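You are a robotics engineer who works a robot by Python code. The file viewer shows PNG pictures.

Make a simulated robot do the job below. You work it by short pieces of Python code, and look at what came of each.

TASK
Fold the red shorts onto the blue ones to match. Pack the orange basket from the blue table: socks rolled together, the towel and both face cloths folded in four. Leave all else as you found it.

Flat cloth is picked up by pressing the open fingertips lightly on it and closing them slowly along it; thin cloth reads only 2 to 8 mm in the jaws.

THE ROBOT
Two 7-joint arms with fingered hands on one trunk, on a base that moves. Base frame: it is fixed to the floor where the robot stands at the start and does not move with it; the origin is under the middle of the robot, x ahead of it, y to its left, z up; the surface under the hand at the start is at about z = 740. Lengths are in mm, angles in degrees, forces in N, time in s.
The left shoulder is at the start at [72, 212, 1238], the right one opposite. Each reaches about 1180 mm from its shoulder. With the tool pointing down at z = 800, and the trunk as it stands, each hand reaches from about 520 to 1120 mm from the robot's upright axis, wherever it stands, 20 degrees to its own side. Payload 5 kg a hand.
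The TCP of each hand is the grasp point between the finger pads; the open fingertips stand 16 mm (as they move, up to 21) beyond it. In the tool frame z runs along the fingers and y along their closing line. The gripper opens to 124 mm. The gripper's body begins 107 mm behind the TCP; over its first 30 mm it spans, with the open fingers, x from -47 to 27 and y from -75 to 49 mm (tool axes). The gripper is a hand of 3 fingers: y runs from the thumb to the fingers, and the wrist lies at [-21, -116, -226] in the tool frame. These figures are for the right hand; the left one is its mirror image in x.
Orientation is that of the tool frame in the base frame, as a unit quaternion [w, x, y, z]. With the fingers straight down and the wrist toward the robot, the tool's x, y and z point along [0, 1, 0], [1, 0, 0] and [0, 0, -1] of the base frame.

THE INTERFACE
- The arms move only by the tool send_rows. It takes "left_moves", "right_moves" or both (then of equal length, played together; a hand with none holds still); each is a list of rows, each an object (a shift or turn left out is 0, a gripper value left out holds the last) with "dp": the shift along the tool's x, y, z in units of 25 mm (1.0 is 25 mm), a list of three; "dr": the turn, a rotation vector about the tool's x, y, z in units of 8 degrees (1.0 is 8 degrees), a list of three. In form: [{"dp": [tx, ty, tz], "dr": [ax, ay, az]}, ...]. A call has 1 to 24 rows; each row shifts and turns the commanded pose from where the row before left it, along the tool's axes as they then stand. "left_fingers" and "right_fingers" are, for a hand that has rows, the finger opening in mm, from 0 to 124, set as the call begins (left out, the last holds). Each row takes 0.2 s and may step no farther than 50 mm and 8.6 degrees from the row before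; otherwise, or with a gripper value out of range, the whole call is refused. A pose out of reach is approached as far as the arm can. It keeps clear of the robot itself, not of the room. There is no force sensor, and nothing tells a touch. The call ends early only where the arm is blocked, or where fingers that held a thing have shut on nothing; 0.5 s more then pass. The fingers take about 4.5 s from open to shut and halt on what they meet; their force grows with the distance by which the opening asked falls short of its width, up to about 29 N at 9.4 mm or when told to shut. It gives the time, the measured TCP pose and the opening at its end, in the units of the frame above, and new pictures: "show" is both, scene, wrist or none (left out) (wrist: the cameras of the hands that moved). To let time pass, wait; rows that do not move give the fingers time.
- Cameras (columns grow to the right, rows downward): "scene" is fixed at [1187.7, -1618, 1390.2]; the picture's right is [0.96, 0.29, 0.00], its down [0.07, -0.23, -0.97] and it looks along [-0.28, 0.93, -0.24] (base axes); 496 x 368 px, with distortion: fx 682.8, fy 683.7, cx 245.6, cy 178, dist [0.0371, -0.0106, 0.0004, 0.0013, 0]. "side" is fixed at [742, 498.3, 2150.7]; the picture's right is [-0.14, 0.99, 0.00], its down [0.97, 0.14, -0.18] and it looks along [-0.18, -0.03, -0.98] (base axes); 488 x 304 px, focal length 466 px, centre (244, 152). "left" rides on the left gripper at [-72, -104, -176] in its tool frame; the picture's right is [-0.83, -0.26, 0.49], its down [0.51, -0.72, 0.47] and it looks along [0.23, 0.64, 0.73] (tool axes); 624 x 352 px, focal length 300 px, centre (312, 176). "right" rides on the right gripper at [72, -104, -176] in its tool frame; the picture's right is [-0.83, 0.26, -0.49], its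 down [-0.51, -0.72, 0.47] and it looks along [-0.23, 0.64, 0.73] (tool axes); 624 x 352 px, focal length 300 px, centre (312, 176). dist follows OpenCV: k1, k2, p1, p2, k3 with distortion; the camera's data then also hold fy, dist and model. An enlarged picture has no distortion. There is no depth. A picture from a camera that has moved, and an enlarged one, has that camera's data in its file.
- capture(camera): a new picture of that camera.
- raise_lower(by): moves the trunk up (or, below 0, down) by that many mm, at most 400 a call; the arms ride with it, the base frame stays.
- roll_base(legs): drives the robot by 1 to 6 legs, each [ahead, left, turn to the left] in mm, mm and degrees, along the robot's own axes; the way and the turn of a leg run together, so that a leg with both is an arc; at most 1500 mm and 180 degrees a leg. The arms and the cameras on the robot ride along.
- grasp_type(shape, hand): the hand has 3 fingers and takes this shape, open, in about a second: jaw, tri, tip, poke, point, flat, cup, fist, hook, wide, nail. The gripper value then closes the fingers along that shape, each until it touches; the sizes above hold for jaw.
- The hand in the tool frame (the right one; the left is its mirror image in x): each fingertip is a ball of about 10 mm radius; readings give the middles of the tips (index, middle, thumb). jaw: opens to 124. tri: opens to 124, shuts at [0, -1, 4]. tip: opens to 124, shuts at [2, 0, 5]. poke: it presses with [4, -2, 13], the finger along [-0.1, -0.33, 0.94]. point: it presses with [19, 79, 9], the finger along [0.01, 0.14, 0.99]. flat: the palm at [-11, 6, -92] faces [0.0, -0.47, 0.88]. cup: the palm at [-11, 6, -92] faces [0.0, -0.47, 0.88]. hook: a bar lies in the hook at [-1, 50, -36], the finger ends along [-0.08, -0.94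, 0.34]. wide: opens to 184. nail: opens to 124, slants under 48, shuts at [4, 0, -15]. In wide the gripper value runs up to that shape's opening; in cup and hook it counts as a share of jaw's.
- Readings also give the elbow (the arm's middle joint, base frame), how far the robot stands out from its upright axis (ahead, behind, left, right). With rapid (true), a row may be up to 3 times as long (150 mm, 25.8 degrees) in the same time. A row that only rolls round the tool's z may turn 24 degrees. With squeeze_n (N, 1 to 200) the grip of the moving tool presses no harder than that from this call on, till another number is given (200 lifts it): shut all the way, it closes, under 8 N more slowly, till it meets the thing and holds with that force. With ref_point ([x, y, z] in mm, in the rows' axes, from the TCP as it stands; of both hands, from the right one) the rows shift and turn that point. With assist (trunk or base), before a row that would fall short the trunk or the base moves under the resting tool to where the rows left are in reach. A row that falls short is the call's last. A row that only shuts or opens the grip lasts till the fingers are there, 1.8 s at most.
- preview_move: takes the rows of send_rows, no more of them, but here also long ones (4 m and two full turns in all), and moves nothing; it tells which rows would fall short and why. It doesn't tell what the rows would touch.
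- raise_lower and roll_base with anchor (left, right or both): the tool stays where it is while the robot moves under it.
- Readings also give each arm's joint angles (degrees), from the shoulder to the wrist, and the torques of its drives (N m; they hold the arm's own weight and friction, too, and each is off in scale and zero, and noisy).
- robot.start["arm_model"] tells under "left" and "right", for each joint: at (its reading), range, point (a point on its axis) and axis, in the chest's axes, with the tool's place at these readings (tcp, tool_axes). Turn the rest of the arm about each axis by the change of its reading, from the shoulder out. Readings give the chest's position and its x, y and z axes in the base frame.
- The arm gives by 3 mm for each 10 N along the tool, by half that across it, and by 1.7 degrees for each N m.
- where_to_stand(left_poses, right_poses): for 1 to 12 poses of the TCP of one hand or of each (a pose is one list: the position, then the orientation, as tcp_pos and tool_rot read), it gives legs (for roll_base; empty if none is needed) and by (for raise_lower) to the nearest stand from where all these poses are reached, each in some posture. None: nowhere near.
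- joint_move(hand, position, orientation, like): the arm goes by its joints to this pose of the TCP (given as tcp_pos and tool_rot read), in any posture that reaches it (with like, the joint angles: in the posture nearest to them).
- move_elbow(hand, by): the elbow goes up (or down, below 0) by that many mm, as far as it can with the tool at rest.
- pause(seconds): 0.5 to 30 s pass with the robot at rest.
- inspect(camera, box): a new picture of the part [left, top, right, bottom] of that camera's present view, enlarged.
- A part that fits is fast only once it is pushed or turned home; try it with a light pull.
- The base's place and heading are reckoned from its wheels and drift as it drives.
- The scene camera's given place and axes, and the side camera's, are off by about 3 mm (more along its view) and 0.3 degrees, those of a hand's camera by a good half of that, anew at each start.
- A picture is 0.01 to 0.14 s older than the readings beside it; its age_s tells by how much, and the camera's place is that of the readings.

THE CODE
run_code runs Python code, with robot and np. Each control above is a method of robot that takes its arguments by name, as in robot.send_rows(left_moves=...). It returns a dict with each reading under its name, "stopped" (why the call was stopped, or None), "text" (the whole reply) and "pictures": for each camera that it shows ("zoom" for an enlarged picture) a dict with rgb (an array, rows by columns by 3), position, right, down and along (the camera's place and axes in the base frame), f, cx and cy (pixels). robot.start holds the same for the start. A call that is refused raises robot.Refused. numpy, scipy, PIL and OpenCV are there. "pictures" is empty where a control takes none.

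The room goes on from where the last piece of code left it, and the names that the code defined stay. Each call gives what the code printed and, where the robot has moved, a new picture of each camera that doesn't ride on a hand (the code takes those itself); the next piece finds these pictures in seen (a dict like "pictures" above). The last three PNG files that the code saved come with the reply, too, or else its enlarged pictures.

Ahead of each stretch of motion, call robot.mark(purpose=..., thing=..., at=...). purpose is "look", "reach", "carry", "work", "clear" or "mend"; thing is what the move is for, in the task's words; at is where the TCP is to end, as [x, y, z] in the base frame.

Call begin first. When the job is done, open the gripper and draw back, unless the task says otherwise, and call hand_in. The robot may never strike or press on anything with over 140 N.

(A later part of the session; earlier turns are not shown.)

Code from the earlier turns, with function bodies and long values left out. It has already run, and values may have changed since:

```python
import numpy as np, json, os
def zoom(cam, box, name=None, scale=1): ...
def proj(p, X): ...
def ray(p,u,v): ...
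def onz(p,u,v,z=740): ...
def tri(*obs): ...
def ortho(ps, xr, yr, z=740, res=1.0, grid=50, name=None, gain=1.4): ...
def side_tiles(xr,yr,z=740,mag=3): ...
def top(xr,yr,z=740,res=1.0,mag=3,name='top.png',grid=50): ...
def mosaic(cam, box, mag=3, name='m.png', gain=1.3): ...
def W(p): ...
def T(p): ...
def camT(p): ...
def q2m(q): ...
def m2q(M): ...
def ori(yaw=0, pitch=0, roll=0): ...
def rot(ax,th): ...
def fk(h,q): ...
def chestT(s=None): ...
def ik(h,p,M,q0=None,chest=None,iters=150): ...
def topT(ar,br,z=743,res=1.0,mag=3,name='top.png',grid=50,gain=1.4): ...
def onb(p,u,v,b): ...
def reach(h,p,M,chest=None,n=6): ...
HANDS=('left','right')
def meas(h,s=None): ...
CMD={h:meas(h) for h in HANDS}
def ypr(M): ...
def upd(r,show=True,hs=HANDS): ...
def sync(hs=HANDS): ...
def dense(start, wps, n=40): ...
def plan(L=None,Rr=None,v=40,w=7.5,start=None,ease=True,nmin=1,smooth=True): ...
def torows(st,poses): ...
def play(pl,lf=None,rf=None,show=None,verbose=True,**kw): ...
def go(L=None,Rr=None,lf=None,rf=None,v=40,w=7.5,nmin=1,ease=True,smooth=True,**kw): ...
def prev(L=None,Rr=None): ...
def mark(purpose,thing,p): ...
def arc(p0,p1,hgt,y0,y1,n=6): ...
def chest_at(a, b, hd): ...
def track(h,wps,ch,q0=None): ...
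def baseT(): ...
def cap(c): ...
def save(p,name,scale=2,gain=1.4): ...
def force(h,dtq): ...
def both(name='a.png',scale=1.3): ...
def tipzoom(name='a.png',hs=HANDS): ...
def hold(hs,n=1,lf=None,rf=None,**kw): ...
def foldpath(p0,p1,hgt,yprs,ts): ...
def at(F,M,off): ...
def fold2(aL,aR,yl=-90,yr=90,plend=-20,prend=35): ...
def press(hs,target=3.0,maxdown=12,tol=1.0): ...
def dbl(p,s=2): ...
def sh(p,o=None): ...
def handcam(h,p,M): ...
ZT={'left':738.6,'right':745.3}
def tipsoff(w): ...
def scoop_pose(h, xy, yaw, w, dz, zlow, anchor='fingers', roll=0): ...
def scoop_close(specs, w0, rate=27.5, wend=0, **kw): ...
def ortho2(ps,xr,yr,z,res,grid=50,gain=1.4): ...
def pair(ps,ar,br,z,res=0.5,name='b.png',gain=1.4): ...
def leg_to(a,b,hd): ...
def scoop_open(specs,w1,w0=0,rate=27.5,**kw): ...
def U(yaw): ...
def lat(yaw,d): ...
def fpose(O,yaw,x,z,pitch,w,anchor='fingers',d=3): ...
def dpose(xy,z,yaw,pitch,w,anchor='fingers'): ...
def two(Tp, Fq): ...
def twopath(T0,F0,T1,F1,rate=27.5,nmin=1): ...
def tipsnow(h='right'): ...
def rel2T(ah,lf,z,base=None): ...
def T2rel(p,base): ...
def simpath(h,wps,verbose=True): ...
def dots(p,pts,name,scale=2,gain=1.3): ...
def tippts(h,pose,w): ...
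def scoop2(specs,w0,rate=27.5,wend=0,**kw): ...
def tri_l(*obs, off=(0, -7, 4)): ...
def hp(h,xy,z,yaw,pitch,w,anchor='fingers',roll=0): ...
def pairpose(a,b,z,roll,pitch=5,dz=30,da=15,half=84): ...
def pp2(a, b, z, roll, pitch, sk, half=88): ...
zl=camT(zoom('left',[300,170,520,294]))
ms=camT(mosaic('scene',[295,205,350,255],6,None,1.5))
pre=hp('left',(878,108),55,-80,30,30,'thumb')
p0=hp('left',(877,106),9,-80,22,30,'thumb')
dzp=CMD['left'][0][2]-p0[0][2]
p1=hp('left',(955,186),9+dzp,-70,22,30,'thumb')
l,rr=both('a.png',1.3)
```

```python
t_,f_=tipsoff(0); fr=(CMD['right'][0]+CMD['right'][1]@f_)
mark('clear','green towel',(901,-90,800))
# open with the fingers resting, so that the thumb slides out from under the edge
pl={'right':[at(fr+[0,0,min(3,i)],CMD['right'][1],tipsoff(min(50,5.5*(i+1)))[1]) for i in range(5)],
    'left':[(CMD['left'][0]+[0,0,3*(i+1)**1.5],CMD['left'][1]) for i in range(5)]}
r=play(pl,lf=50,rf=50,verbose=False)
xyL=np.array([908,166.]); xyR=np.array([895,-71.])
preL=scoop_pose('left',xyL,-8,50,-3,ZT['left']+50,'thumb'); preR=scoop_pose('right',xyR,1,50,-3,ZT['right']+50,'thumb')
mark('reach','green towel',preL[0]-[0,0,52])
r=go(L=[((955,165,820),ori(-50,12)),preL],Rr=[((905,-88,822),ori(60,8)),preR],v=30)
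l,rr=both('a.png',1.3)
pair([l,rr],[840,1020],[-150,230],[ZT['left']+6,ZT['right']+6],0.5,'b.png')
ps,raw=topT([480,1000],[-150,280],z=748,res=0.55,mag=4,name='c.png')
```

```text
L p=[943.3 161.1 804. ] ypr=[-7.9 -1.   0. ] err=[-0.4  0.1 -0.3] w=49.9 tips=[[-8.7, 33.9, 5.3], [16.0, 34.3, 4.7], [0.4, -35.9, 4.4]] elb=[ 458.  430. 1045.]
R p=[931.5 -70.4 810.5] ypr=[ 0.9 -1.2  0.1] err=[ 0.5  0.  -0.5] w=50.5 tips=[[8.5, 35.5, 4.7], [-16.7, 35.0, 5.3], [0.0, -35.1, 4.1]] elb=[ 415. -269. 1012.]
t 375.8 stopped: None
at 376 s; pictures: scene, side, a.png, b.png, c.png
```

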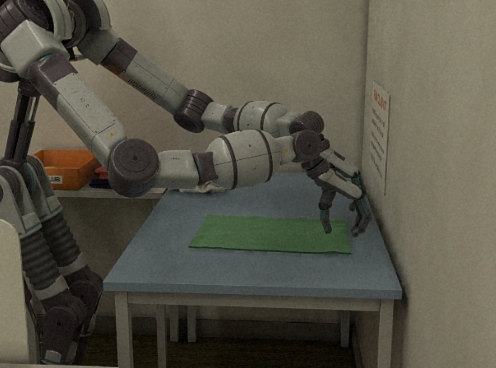

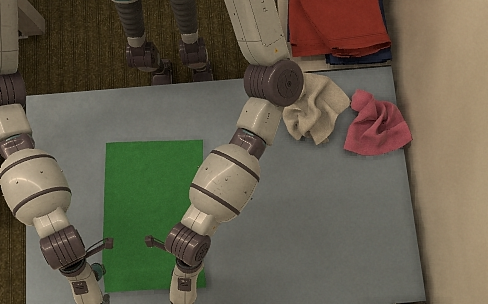

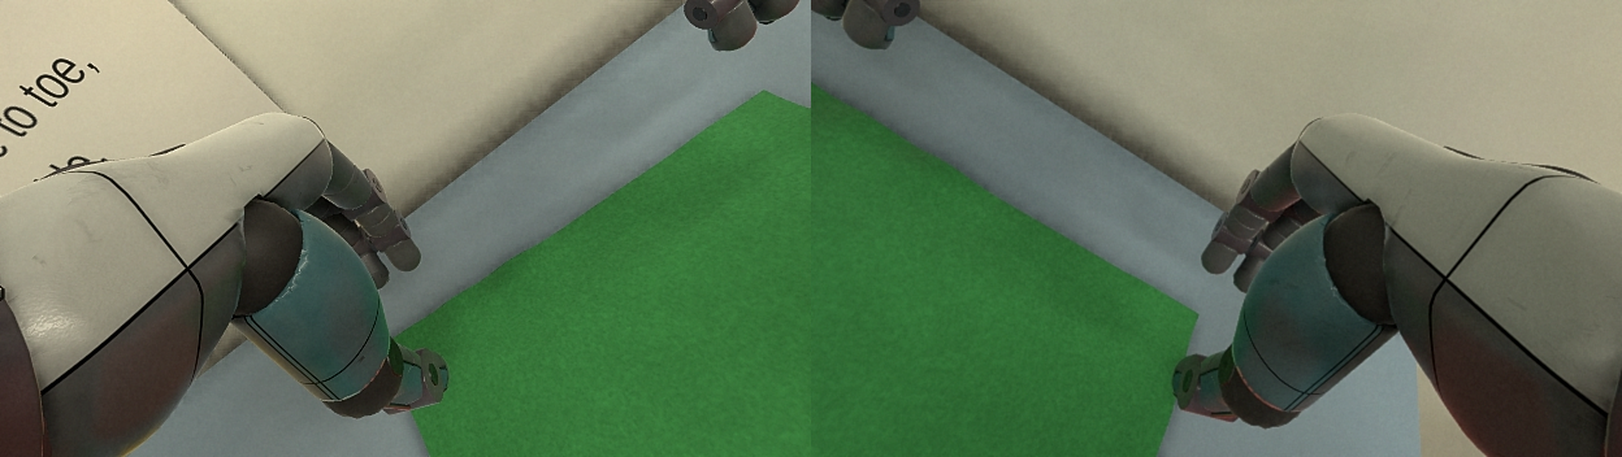

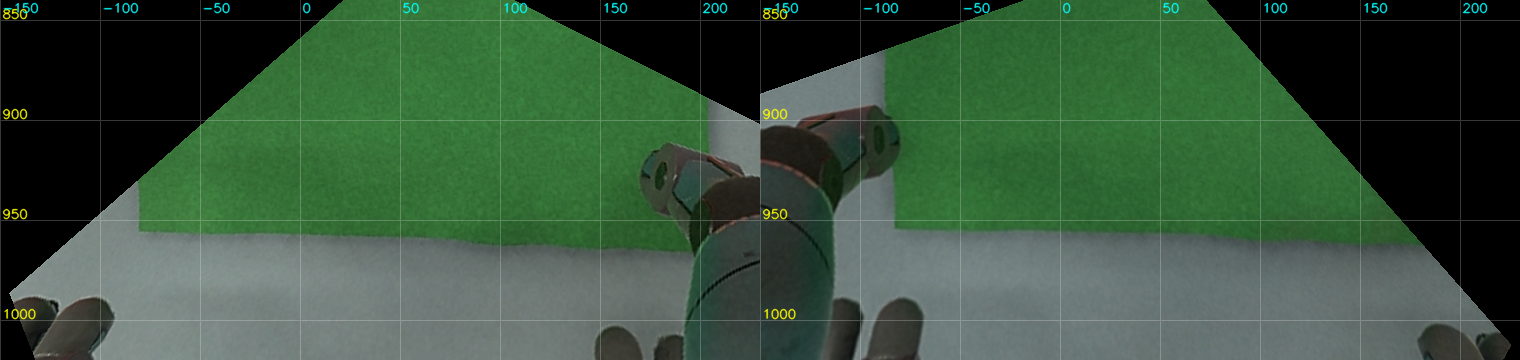

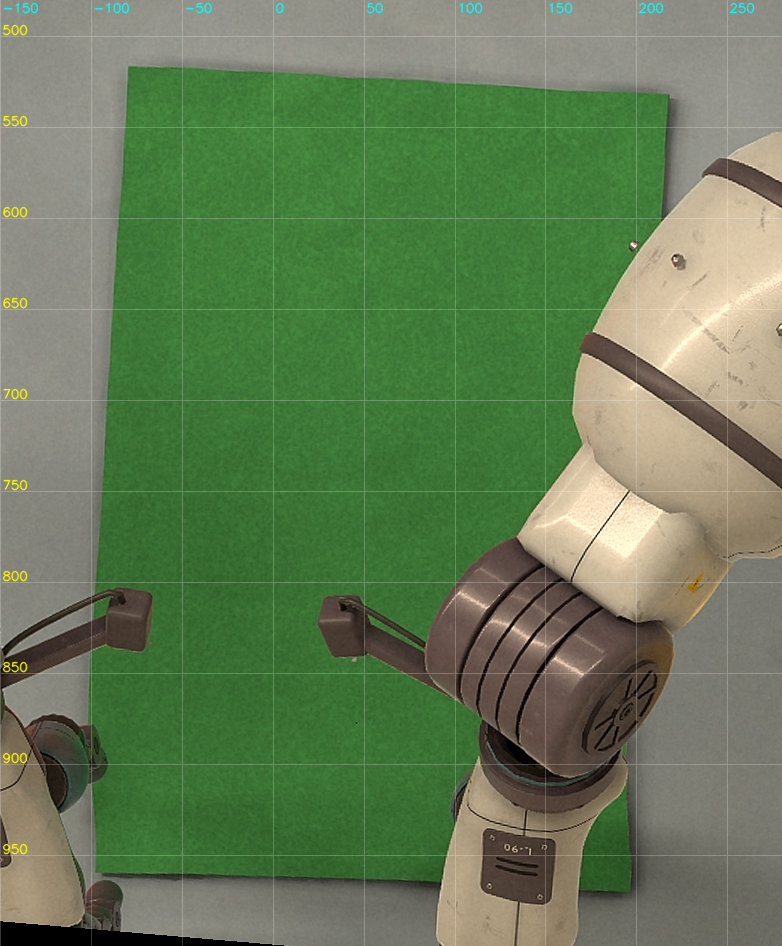

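```python
xyL=np.array([910,178.]); xyR=np.array([899,-59.])
gL=scoop_pose('left',xyL,-5,50,-3,ZT['left']-1.5,'thumb'); gR=scoop_pose('right',xyR,0,50,-3,ZT['right']-1.5,'thumb')
r=go(L=[gL],Rr=[gR],v=25)
press(HANDS,target=2.3,maxdown=7,tol=0.8)
dL=CMD['left'][0][2]-gL[0][2]; dR=CMD['right'][0][2]-gR[0][2]; print(dL,dR)
r=scoop2({'left':dict(xy=xyL,yaw=-5,dz=-3,dz1=-2,zlow=ZT['left']-1.5+dL,zlow1=ZT['left']-0.5+dL,anchor='thumb'),
          'right':dict(xy=xyR,yaw=0,dz=-3,dz1=-2,zlow=ZT['right']-1.5+dR,zlow1=ZT['right']-0.5+dR,anchor='thumb')},50)
r=hold(HANDS,1,lf=0,rf=0)
ps=tipzoom('a.png')
ms=camT(mosaic('scene',[290,195,380,270],6,None,1.5)); save(ms,'c.png',2,1.6)
```

```text
L p=[945.3 175.  753.7] ypr=[-4.9 -1.3 -0.1] err=[-0.6  0.2  0.9] w=49.6 tips=[[-8.7, 33.9, 5.3], [16.0, 34.3, 4.7], [0.4, -35.9, 4.4]] elb=[ 452.  418. 1031.]
R p=[935.2 -59.1 760.6] ypr=[ 0.2 -1.3  0.1] err=[ 0.1 -0.1  1.1] w=50.2 tips=[[8.5, 35.5, 4.7], [-16.7, 35.0, 5.3], [0.0, -35.1, 4.1]] elb=[ 414. -246. 1002.]
t 377.1 stopped: None
press {'left': (np.float64(753.3), np.float64(3.5)), 'right': (np.float64(760.3), np.float64(3.8))}
-3.0 -3.0
L p=[921.7 177.4 754.3] ypr=[-4.8 -1.1 -0.1] err=[0.7 0.4 4. ] w=0.0 tips=[[-9.0, 5.1, 6.1], [15.6, 4.0, 5.2], [-0.9, -15.4, 3.3]] elb=[ 437.  437. 1024.]
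R p=[911.8 -57.8 761.4] ypr=[ 0.2 -1.2  0.2] err=[1.7 1.2 4.4] w=0.0 tips=[[8.2, 8.1, 5.5], [-16.0, 6.4, 6.2], [-0.3, -13.6, 3.5]] elb=[ 398. -262.  994.]
t 380.0 stopped: None
L p=[921.2 176.9 754.3] ypr=[-4.8 -1.2 -0.2] err=[ 0.2 -0.1  4. ] w=0.0 tips=[[-8.7, 5.3, 6.5], [14.9, 1.6, 4.1], [0.0, -14.1, 4.3]] elb=[ 437.  437. 1023.]
R p=[911.4 -58.3 761.1] ypr=[ 0.1 -1.4  0.2] err=[1.4 0.7 4.1] w=0.0 tips=[[12.0, 4.9, 4.7], [-13.8, 5.9, 5.5], [-0.1, -11.6, 4.0]] elb=[ 398. -262.  994.]
t 381.1 stopped: None
at 381 s; pictures: scene, side, a.png, c.png
```

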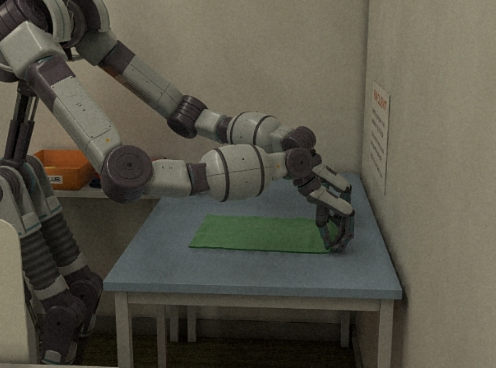

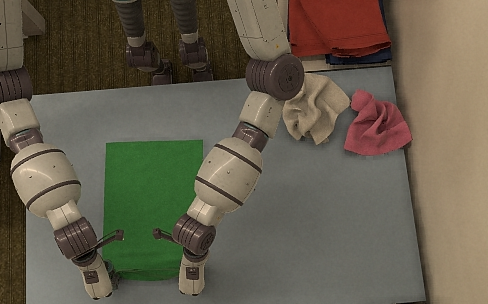

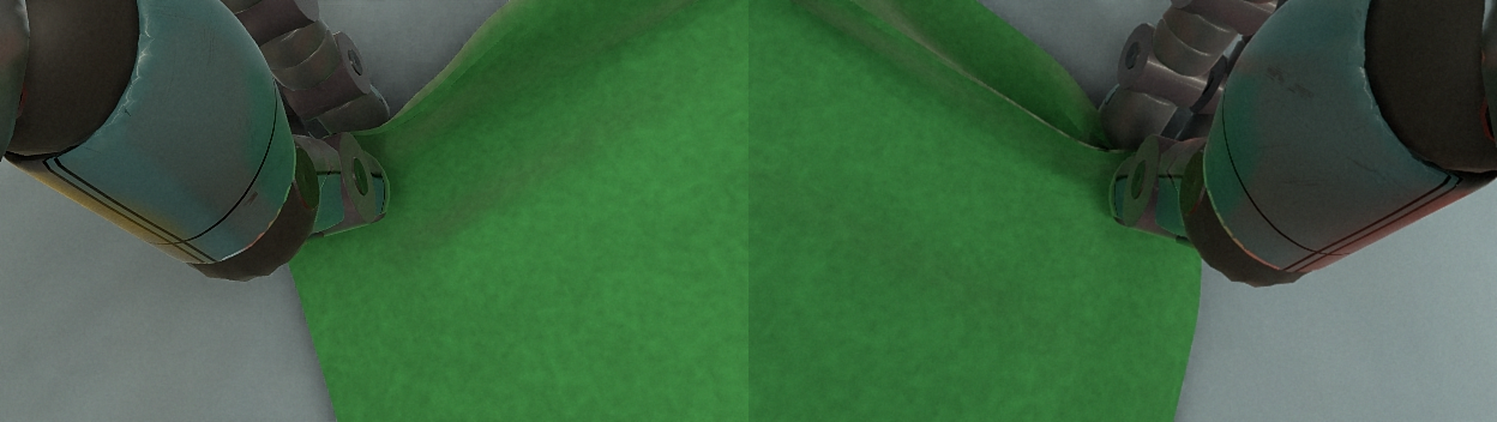

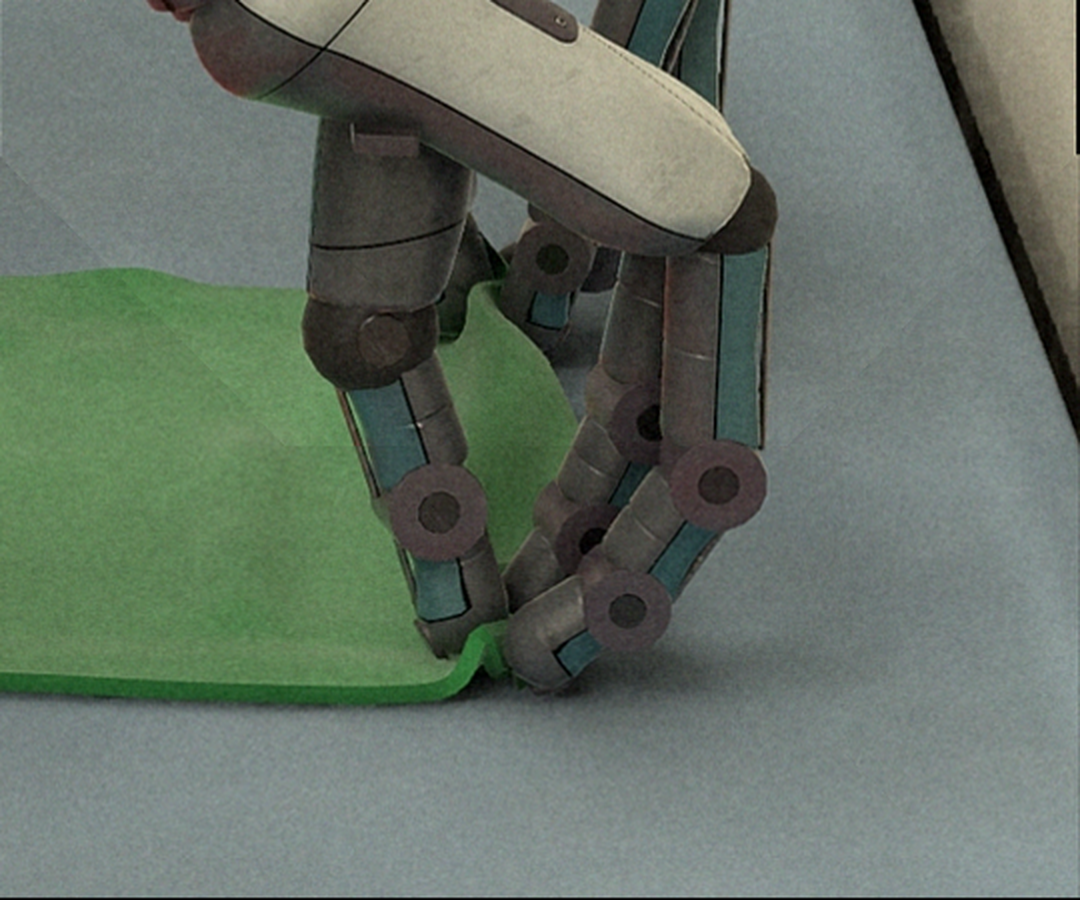

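```python
def arc(h,p1,H,y0,y1,pt0,pt1,th=(25,55,90,125,155,168),z1=None,roll=0):
    p0=meas(h)[0]; out=[]
    for t in th:
        s=(1-np.cos(np.radians(t)))/2
        p=p0*(1-s)+np.array(p1,float)*s+[0,0,H*np.sin(np.radians(t))]
        out.append((p,ori(y0*(1-s)+y1*s,pt0*(1-s)+pt1*s,roll)))
    return out
EL=(567,194,ZT['left']+24); ER=(550,-44,ZT['right']+24)
Lw=arc('left',EL,140,-5,-6,0,8); Rw=arc('right',ER,140,0,-1,0,8)
r=prev(Lw,Rw)
mark('work','green towel',EL)
r=go(L=Lw,Rr=Rw,v=32)
l,rr=both('a.png',1.3)
ps,raw=topT([450,800],[-150,280],z=748,res=0.45,mag=4,name='b.png')
ms=camT(mosaic('scene',[170,185,300,270],6,None,1.5)); save(ms,'c.png',1.5,1.6)
```

```text
every row is in reach
left fingertips at the last pose, as now bent (base frame): [[521.0, 309.0, 786.0], [514.0, 332.0, 787.0], [500.0, 315.0, 785.0]]
right fingertips at the last pose, as now bent (base frame): [[553.0, 95.0, 794.0], [560.0, 70.0, 792.0], [539.0, 80.0, 792.0]]
L p=[571.2 192.9 791.4] ypr=[-5.7  8.1  0.2] err=[ 0.4 -0.9 -0.2] w=0.0 tips=[[-8.7, 5.3, 6.5], [14.9, 1.6, 4.1], [0.0, -14.1, 4.3]] elb=[210. 613. 989.]
R p=[554.3 -43.6 798.3] ypr=[-0.9  7.7  0. ] err=[ 0.3  0.5 -0. ] w=0.0 tips=[[12.0, 4.9, 4.7], [-13.8, 5.9, 5.5], [-0.1, -11.6, 4.0]] elb=[ 130. -404.  954.]
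t 384.7 stopped: None
at 385 s; pictures: scene, side, a.png, b.png, c.png
```

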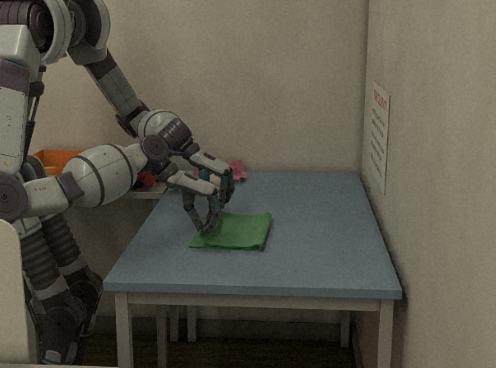

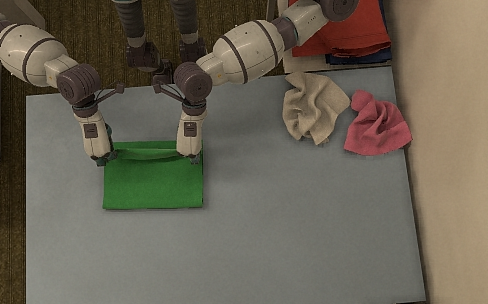

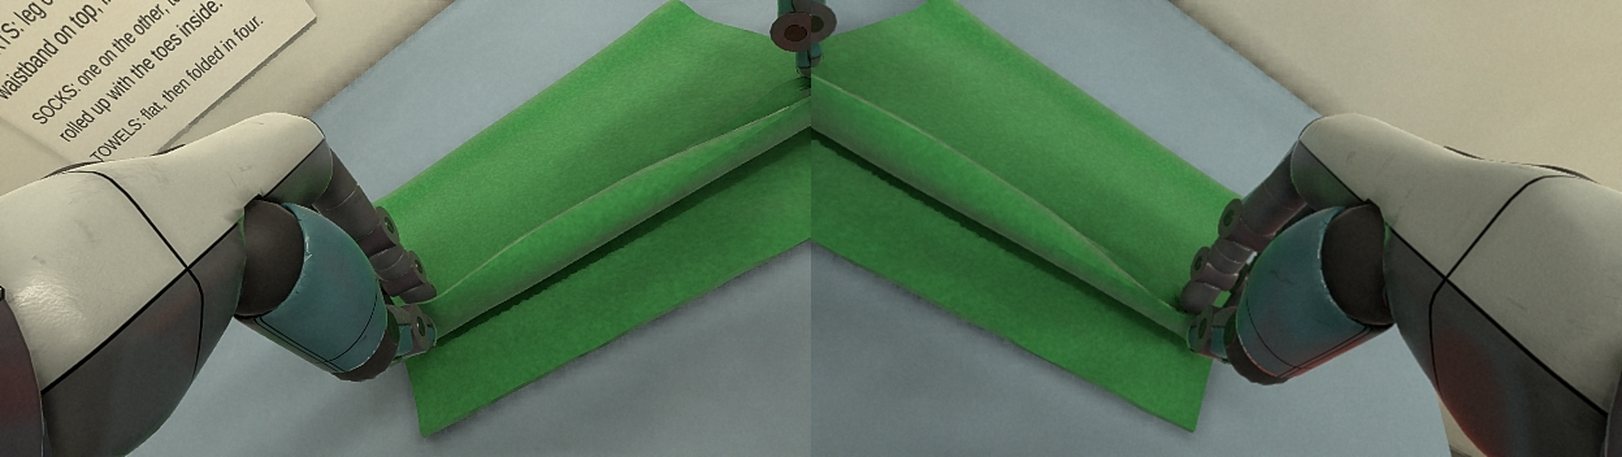

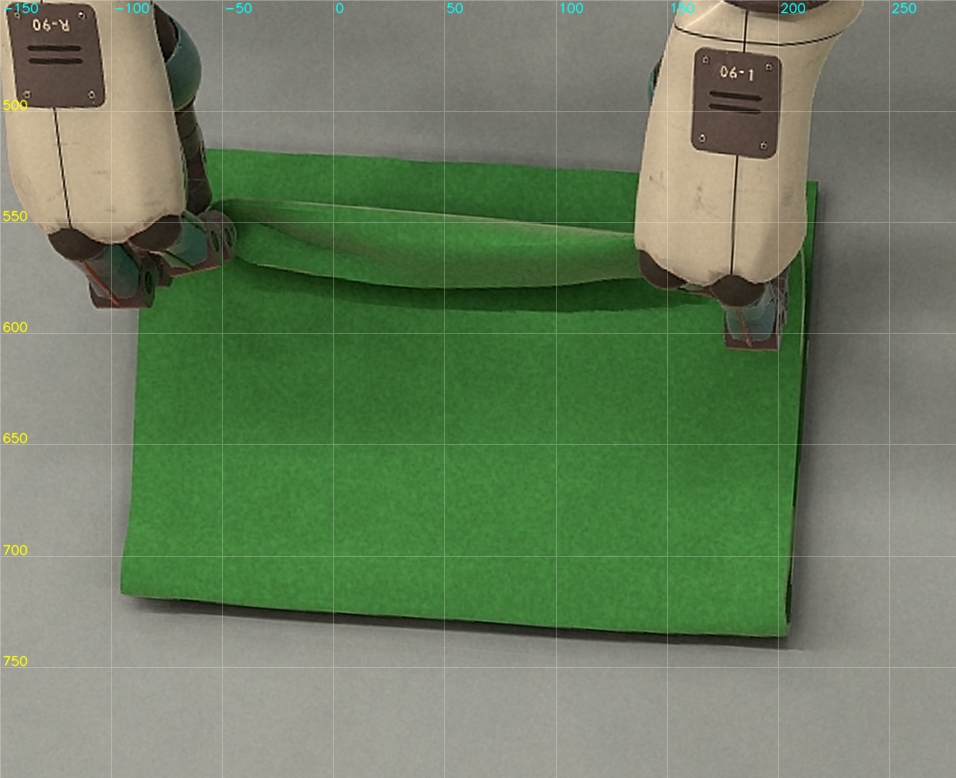

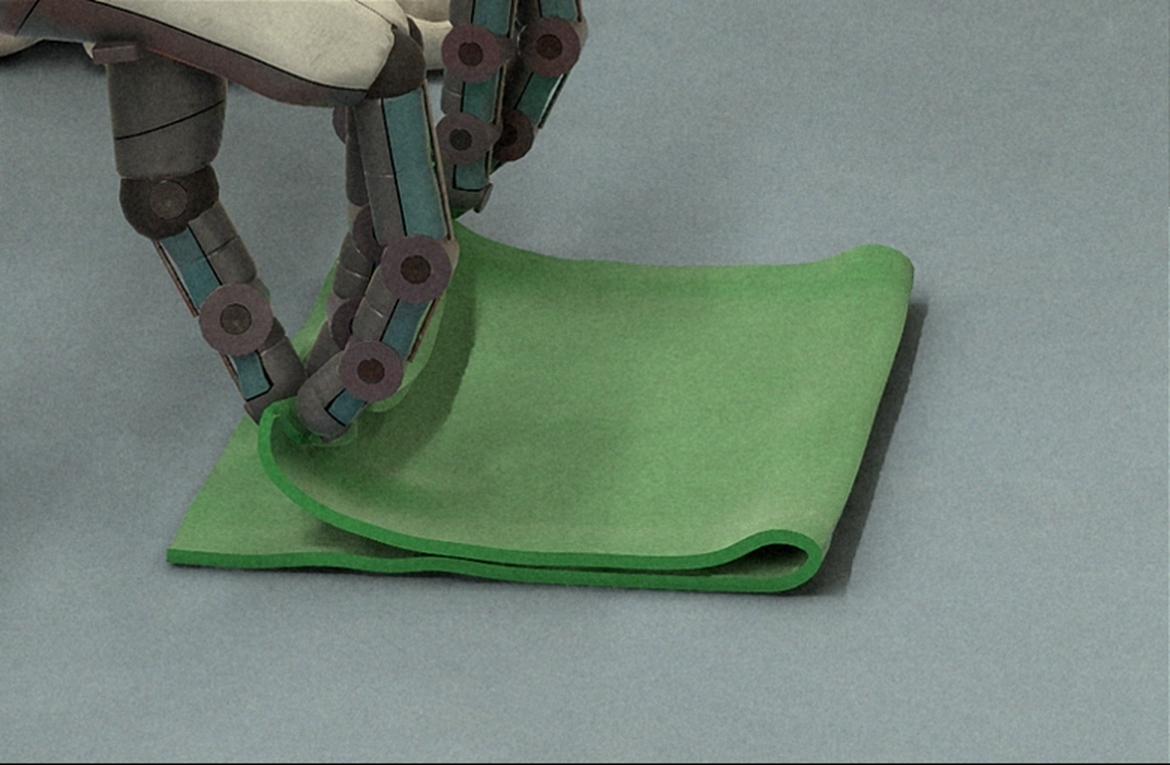

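```python
def two(a,h,pitch,k):   # k: 0 at the fold, 1 at the near edge
    return ((a+18,186+10*k,ZT['left']+h),ori(-5.5,pitch)),((a,-52+10*k,ZT['right']+h),ori(-1,pitch))
up=[two(640,140,8,.6),two(742,203,4,0)]
dn=[two(700,180,6,.15),two(655,140,8,.4),two(615,95,8,.65),two(584,53,6,.85),two(570,34,2,.95)]
mark('mend','green towel',dn[-1][0][0])
r=go(L=[w[0] for w in up],Rr=[w[1] for w in up],v=36,verbose=False)
r=go(L=[w[0] for w in dn],Rr=[w[1] for w in dn],v=28)
l,rr=both('a.png',1.3)
ps,raw=topT([450,800],[-150,280],z=748,res=0.45,mag=4,name='b.png')
ms=camT(mosaic('scene',[170,185,300,270],6,None,1.5)); save(ms,'c.png',1.5,1.6)
```

```text
L p=[587.9 194.3 772.2] ypr=[-5.5  2.  -0.2] err=[-0.1 -1.2 -0.4] w=0.0 tips=[[-8.7, 5.3, 6.5], [14.9, 1.6, 4.1], [0.0, -14.1, 4.3]] elb=[234. 605. 989.]
R p=[571.  -41.6 779. ] ypr=[-1.2  2.1  0.4] err=[ 1.   0.9 -0.3] w=0.0 tips=[[12.0, 4.9, 4.7], [-13.8, 5.9, 5.5], [-0.1, -11.6, 4.0]] elb=[ 155. -391.  947.]
t 389.9 stopped: None
at 390 s; pictures: scene, side, a.png, b.png, c.png
```

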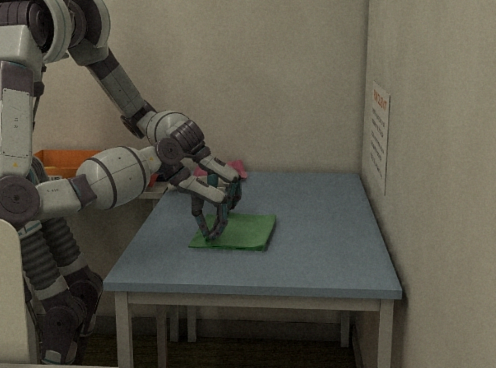

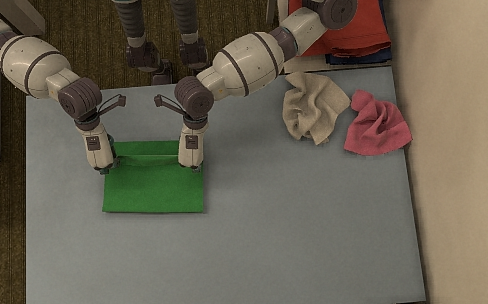

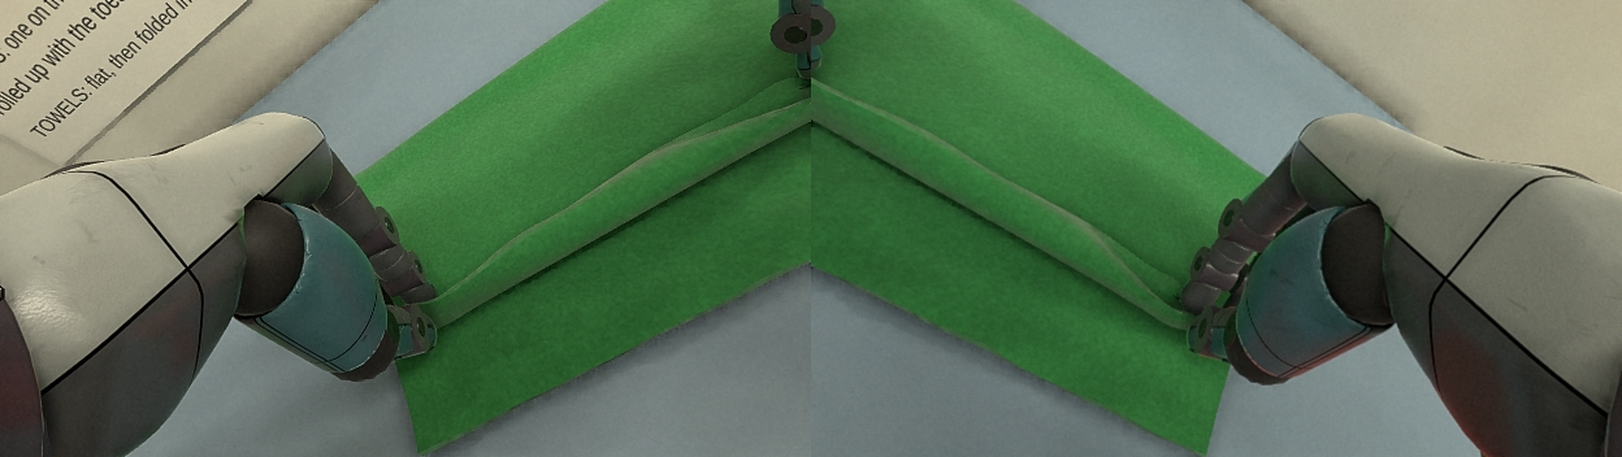

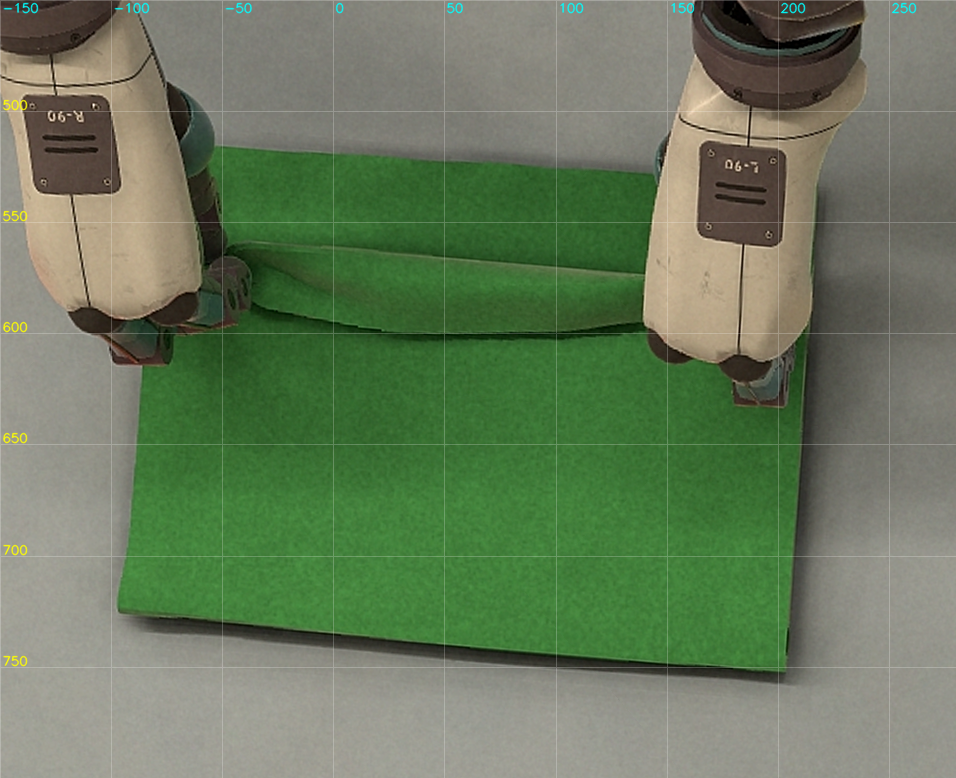

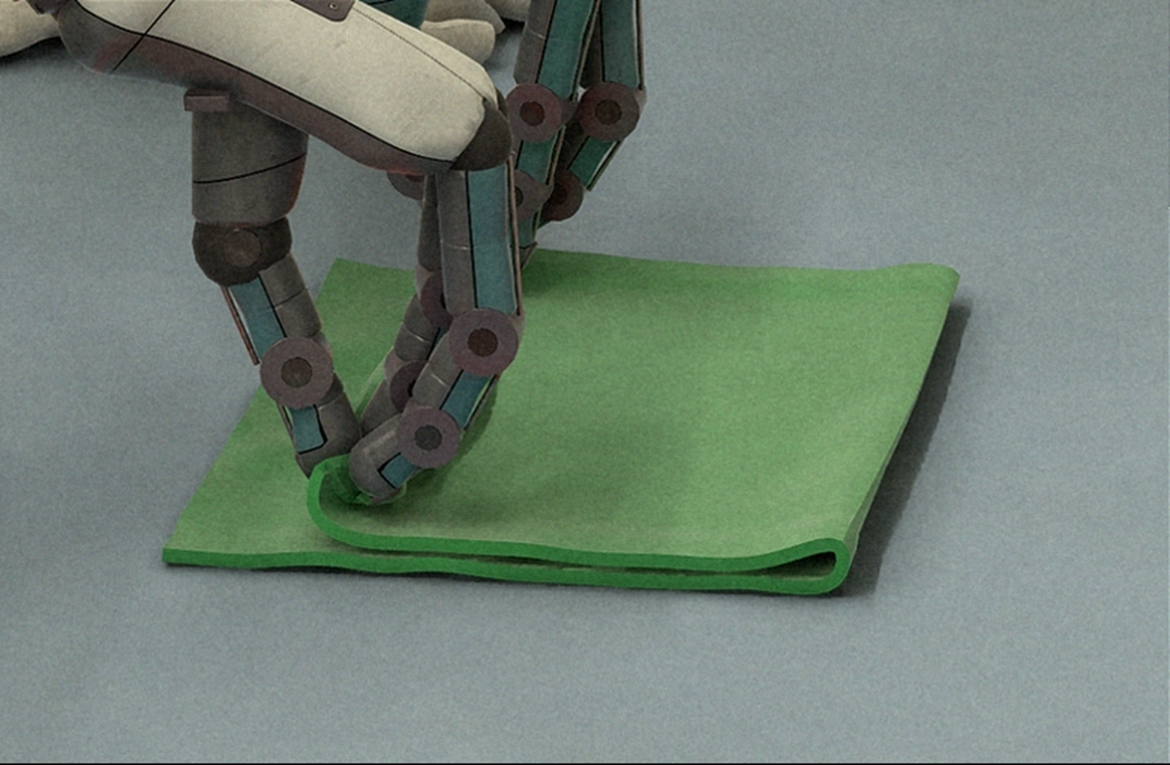

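```python
mark('clear','green towel',(590,195,780))
pl={'left':[],'right':[]}
for i in range(7):
    k=(i+1)/7; w=min(36,5.5*(i+1))
    pl['left'].append(hp('left',(594+22*k,195),26+10*k,-5.5,2-24*k,w))
    pl['right'].append(hp('right',(578+22*k,-42),26+10*k,-1,2-24*k,w))
r=play(pl,lf=36,rf=36)
l,rr=both('a.png',1.3)
ps,raw=topT([450,800],[-150,280],z=748,res=0.45,mag=4,name='b.png')
ms=camT(mosaic('scene',[170,185,300,270],6,None,1.5)); save(ms,'c.png',1.5,1.6)
```

```text
L p=[593.7 197.1 788.6] ypr=[ -5.1 -22.    0.2] err=[ 1.2 -0.2 -0.9] w=36.6 tips=[[-8.1, 28.0, 4.9], [15.7, 28.1, 5.2], [0.3, -29.2, 3.5]] elb=[306. 571. 997.]
R p=[578.1 -41.  795.1] ypr=[ -1.  -22.1   0. ] err=[ 1.7  0.6 -1.1] w=37.8 tips=[[8.2, 28.2, 5.7], [-15.6, 28.0, 5.3], [-0.3, -28.8, 3.0]] elb=[ 242. -361.  950.]
t 391.7 stopped: None
at 392 s; pictures: scene, side, a.png, b.png, c.png
```

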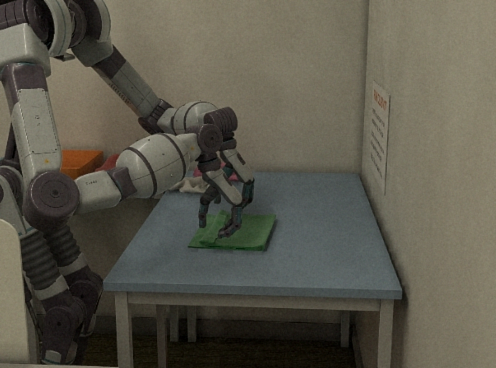

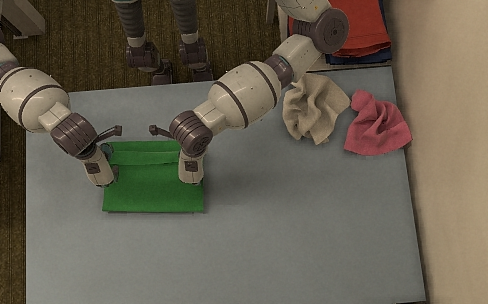

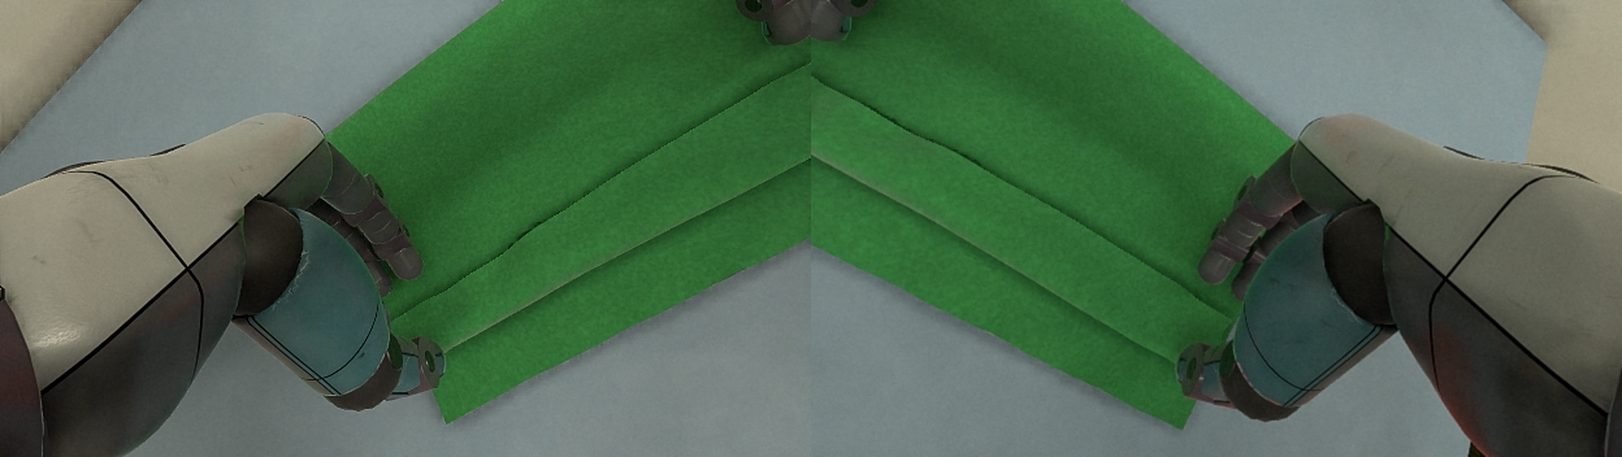

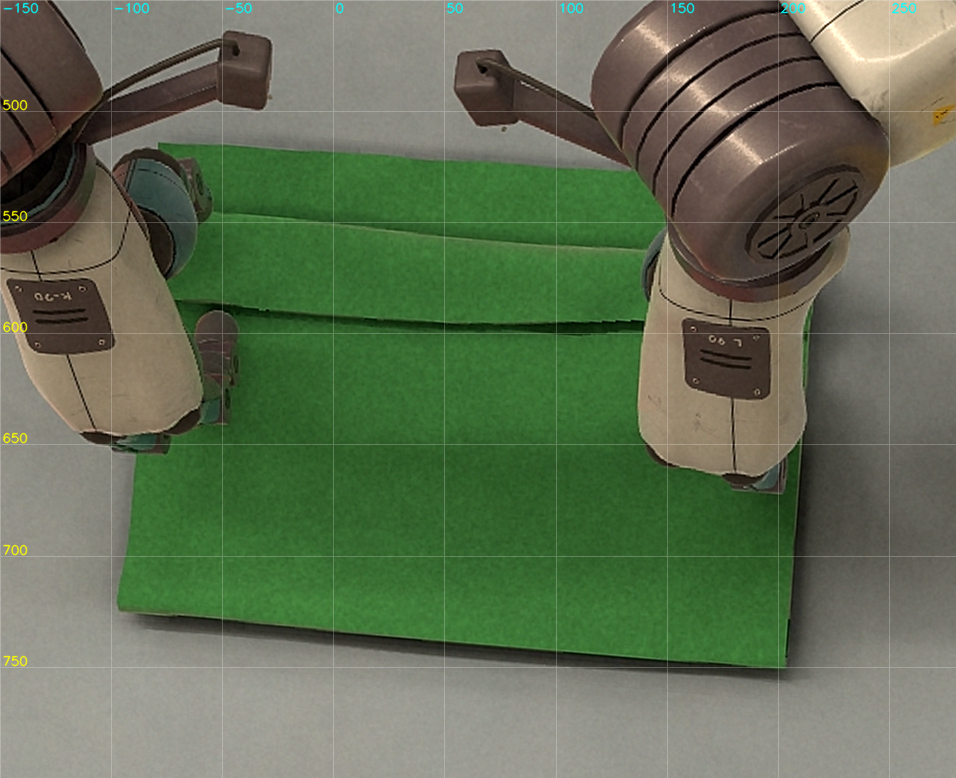

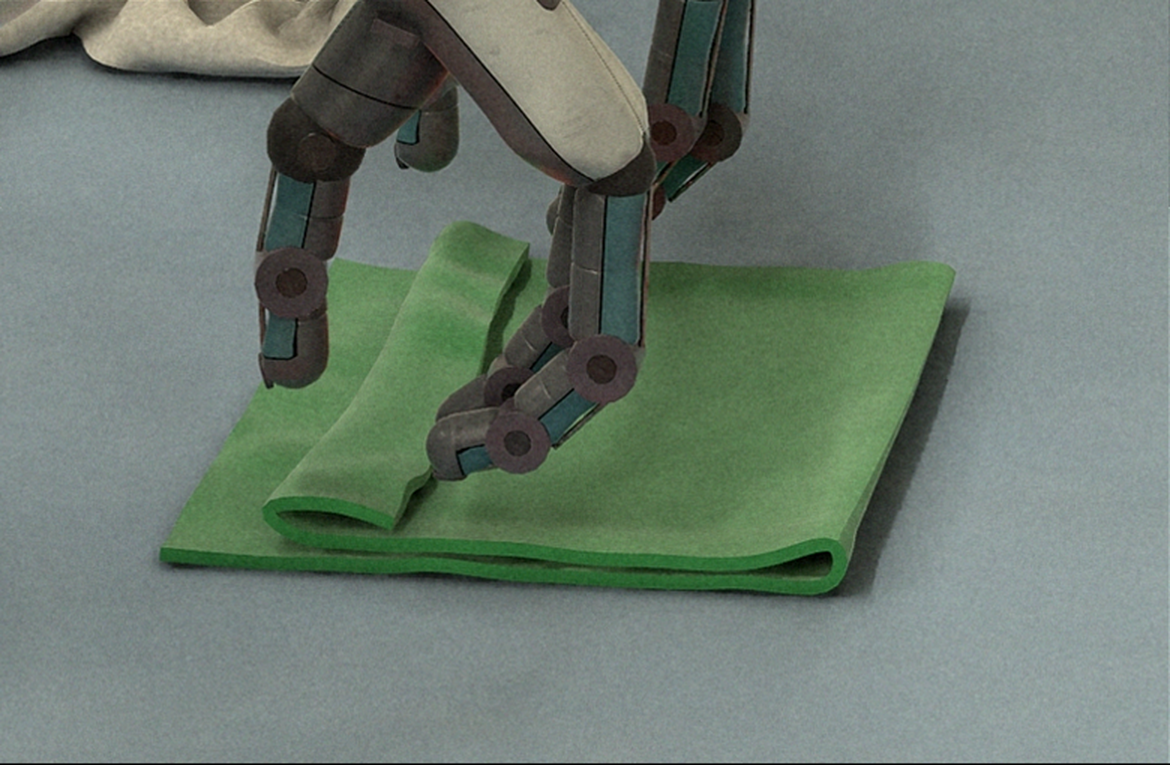

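```python
Lw=[hp('left',(615,188),21,-5.5,-26,36),hp('left',(580,190),21,-5.5,-26,36),hp('left',(538,193),22,-5.5,-26,36),hp('left',(528,194),50,-5.5,-20,36)]
Rw=[hp('right',(599,-35),21,-1,-26,36),hp('right',(562,-33),21,-1,-26,36),hp('right',(517,-31),22,-1,-26,36),hp('right',(507,-30),50,-1,-20,36)]
mark('work','green towel',Lw[2][0])
r=go(L=Lw,Rr=Rw,v=16)
l,rr=both('a.png',1.3)
ps,raw=topT([450,800],[-150,280],z=752,res=0.45,mag=4,name='b.png')
ms=camT(mosaic('scene',[170,185,300,270],6,None,1.5)); save(ms,'c.png',1.5,1.6)
```

```text
L p=[504.5 194.9 802.3] ypr=[ -5.3 -19.8  -0.1] err=[ 0.5 -1.4 -0.4] w=36.6 tips=[[-8.1, 28.0, 4.9], [15.7, 28.1, 5.2], [0.3, -29.2, 3.5]] elb=[257. 602. 997.]
R p=[483.7 -29.6 808.9] ypr=[ -1.1 -19.9   0.2] err=[ 0.9  0.  -0.5] w=37.8 tips=[[8.7, 27.2, 4.9], [-15.6, 28.0, 5.3], [-0.3, -28.8, 3.0]] elb=[ 180. -382.  946.]
t 394.0 stopped: None
at 394 s; pictures: scene, side, a.png, b.png, c.png
```

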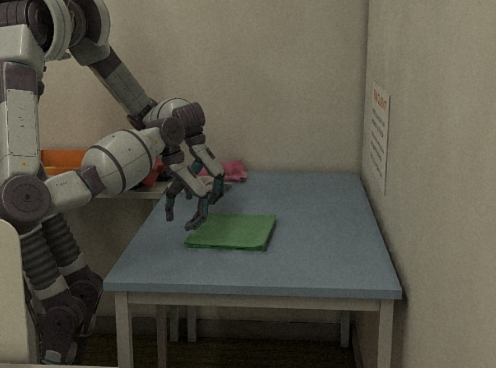

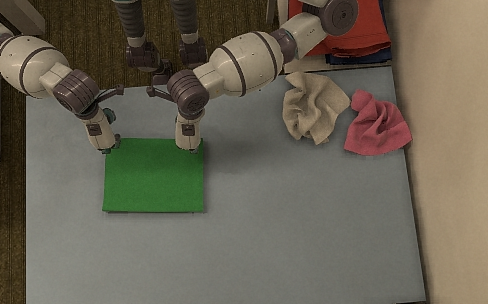

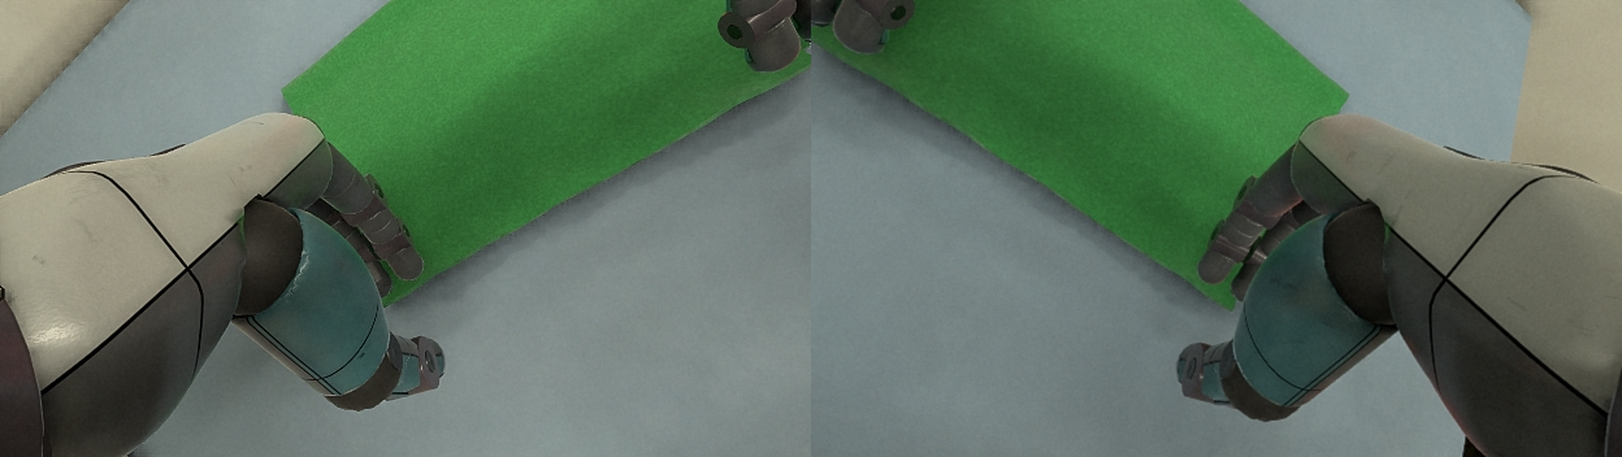

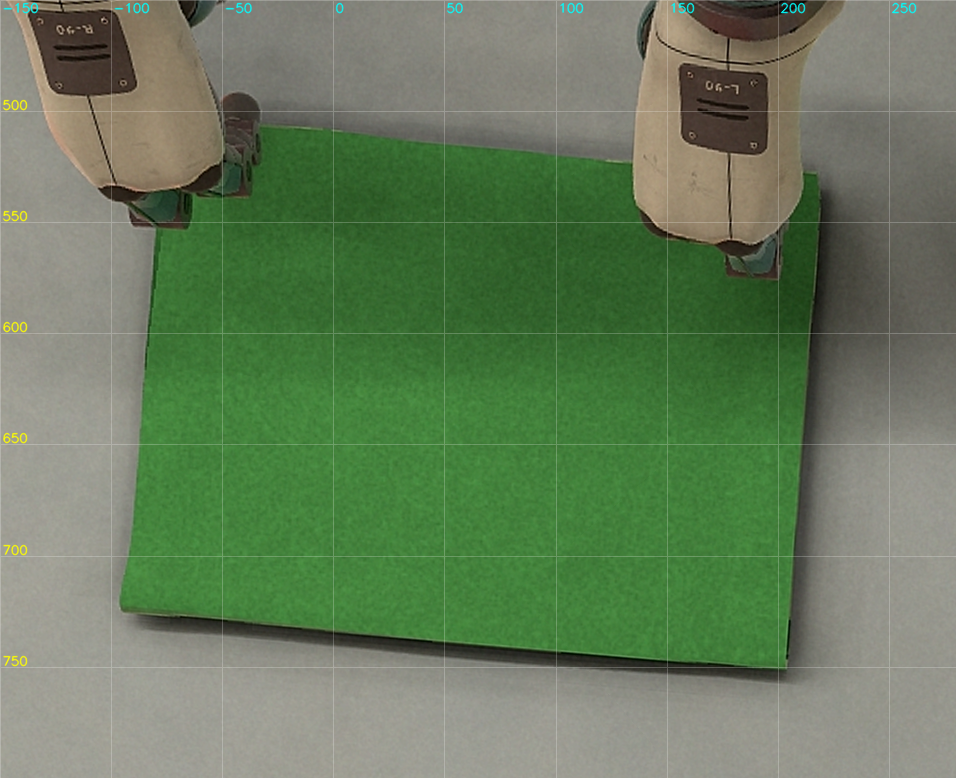

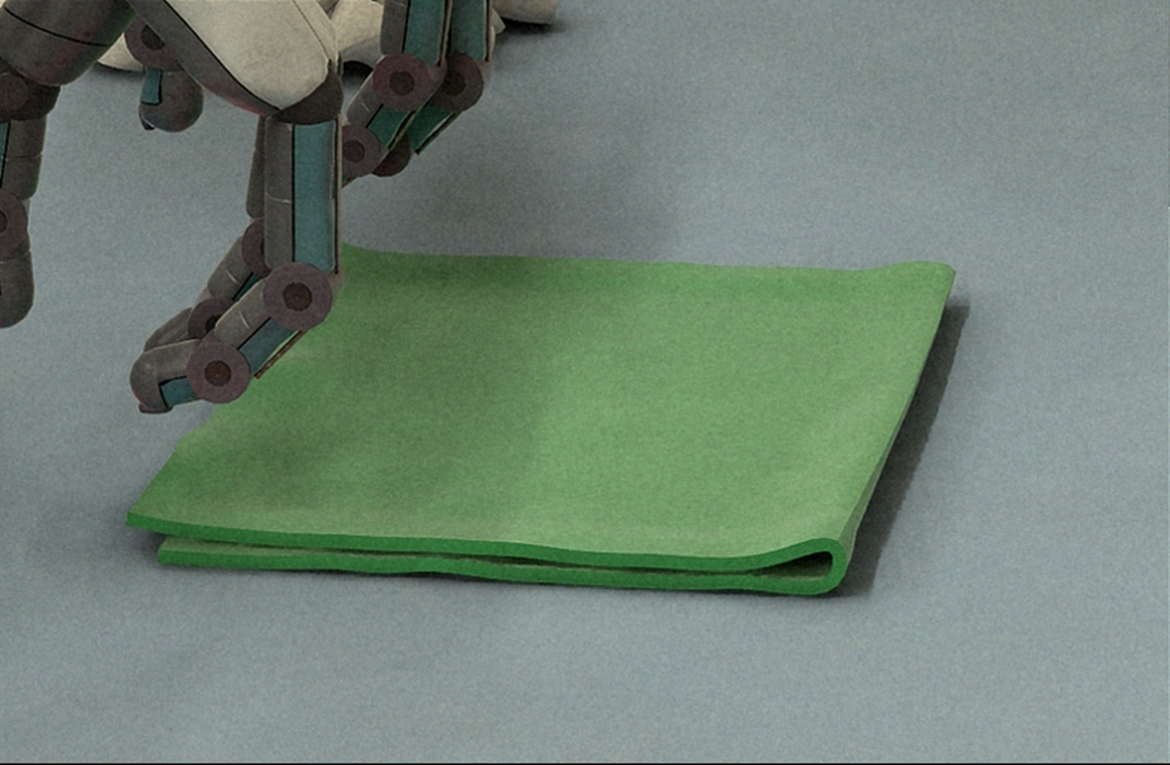

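```python
print('L: NL',onz(l,387/1.3,305/1.3,ZT['left']+16).round(),'FL',onz(l,282/1.3,90/1.3,ZT['left']+15).round())
print('R: NR',onz(rr,(1232-811.2)/1.3,311/1.3,ZT['right']+16).round(),'FR',onz(rr,(1349-811.2)/1.3,94/1.3,ZT['right']+15).round())
ya=-4.0; ua=U(ya)[:2] if len(U(ya))>2 else U(ya); ub=np.array([-ua[1],ua[0]]); print(ua,ub)
NLs=np.array([529,218.])
def tw(h,da,db): return NLs+da*ua+db*ub+({'left':[-2,7],'right':[-6,9]}[h])
xyL=tw('left',176,-56); xyR=tw('right',30,-56)
preL=scoop_pose('left',xyL,ya-90,52,5,ZT['left']+50,'fingers'); preR=scoop_pose('right',xyR,ya+90,52,-5,ZT['right']+50,'thumb')
Lw=[((620,215,850),ori(-50,-5)),preL]; Rw=[((510,60,850),ori(42,-8)),preR]
o=simpath('left',Lw); o=simpath('right',Rw); r=prev(Lw,Rw); print(preL[0],preR[0])
```

```text
L: NL [524. 219. 755.] FL [740. 210. 754.]
R: NR [496. -57. 761.] FR [719. -82. 760.]
[ 1.  -0.1] [0.1 1. ]
left maxerr 0 elbow max b 649 min z 1006 end elbow [ 375.  585. 1063.] q [ 57.  40. -57.  89.  92. -65. -64.]
right maxerr 0 elbow max b -284 min z 949 end elbow [ 357. -284.  971.] q [ 49.  23. -61. 109.  54. -71. -22.]
every row is in reach
left fingertips at the last pose, as now bent (base frame): [[637.0, 316.0, 802.0], [660.0, 320.0, 802.0], [636.0, 374.0, 799.0]]
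right fingertips at the last pose, as now bent (base frame): [[480.0, 351.0, 806.0], [503.0, 355.0, 806.0], [496.0, 297.0, 810.0]]
[701.2 192.6 805.4] [551.6 206.1 812. ]
at 394 s; pictures: scene, side
```

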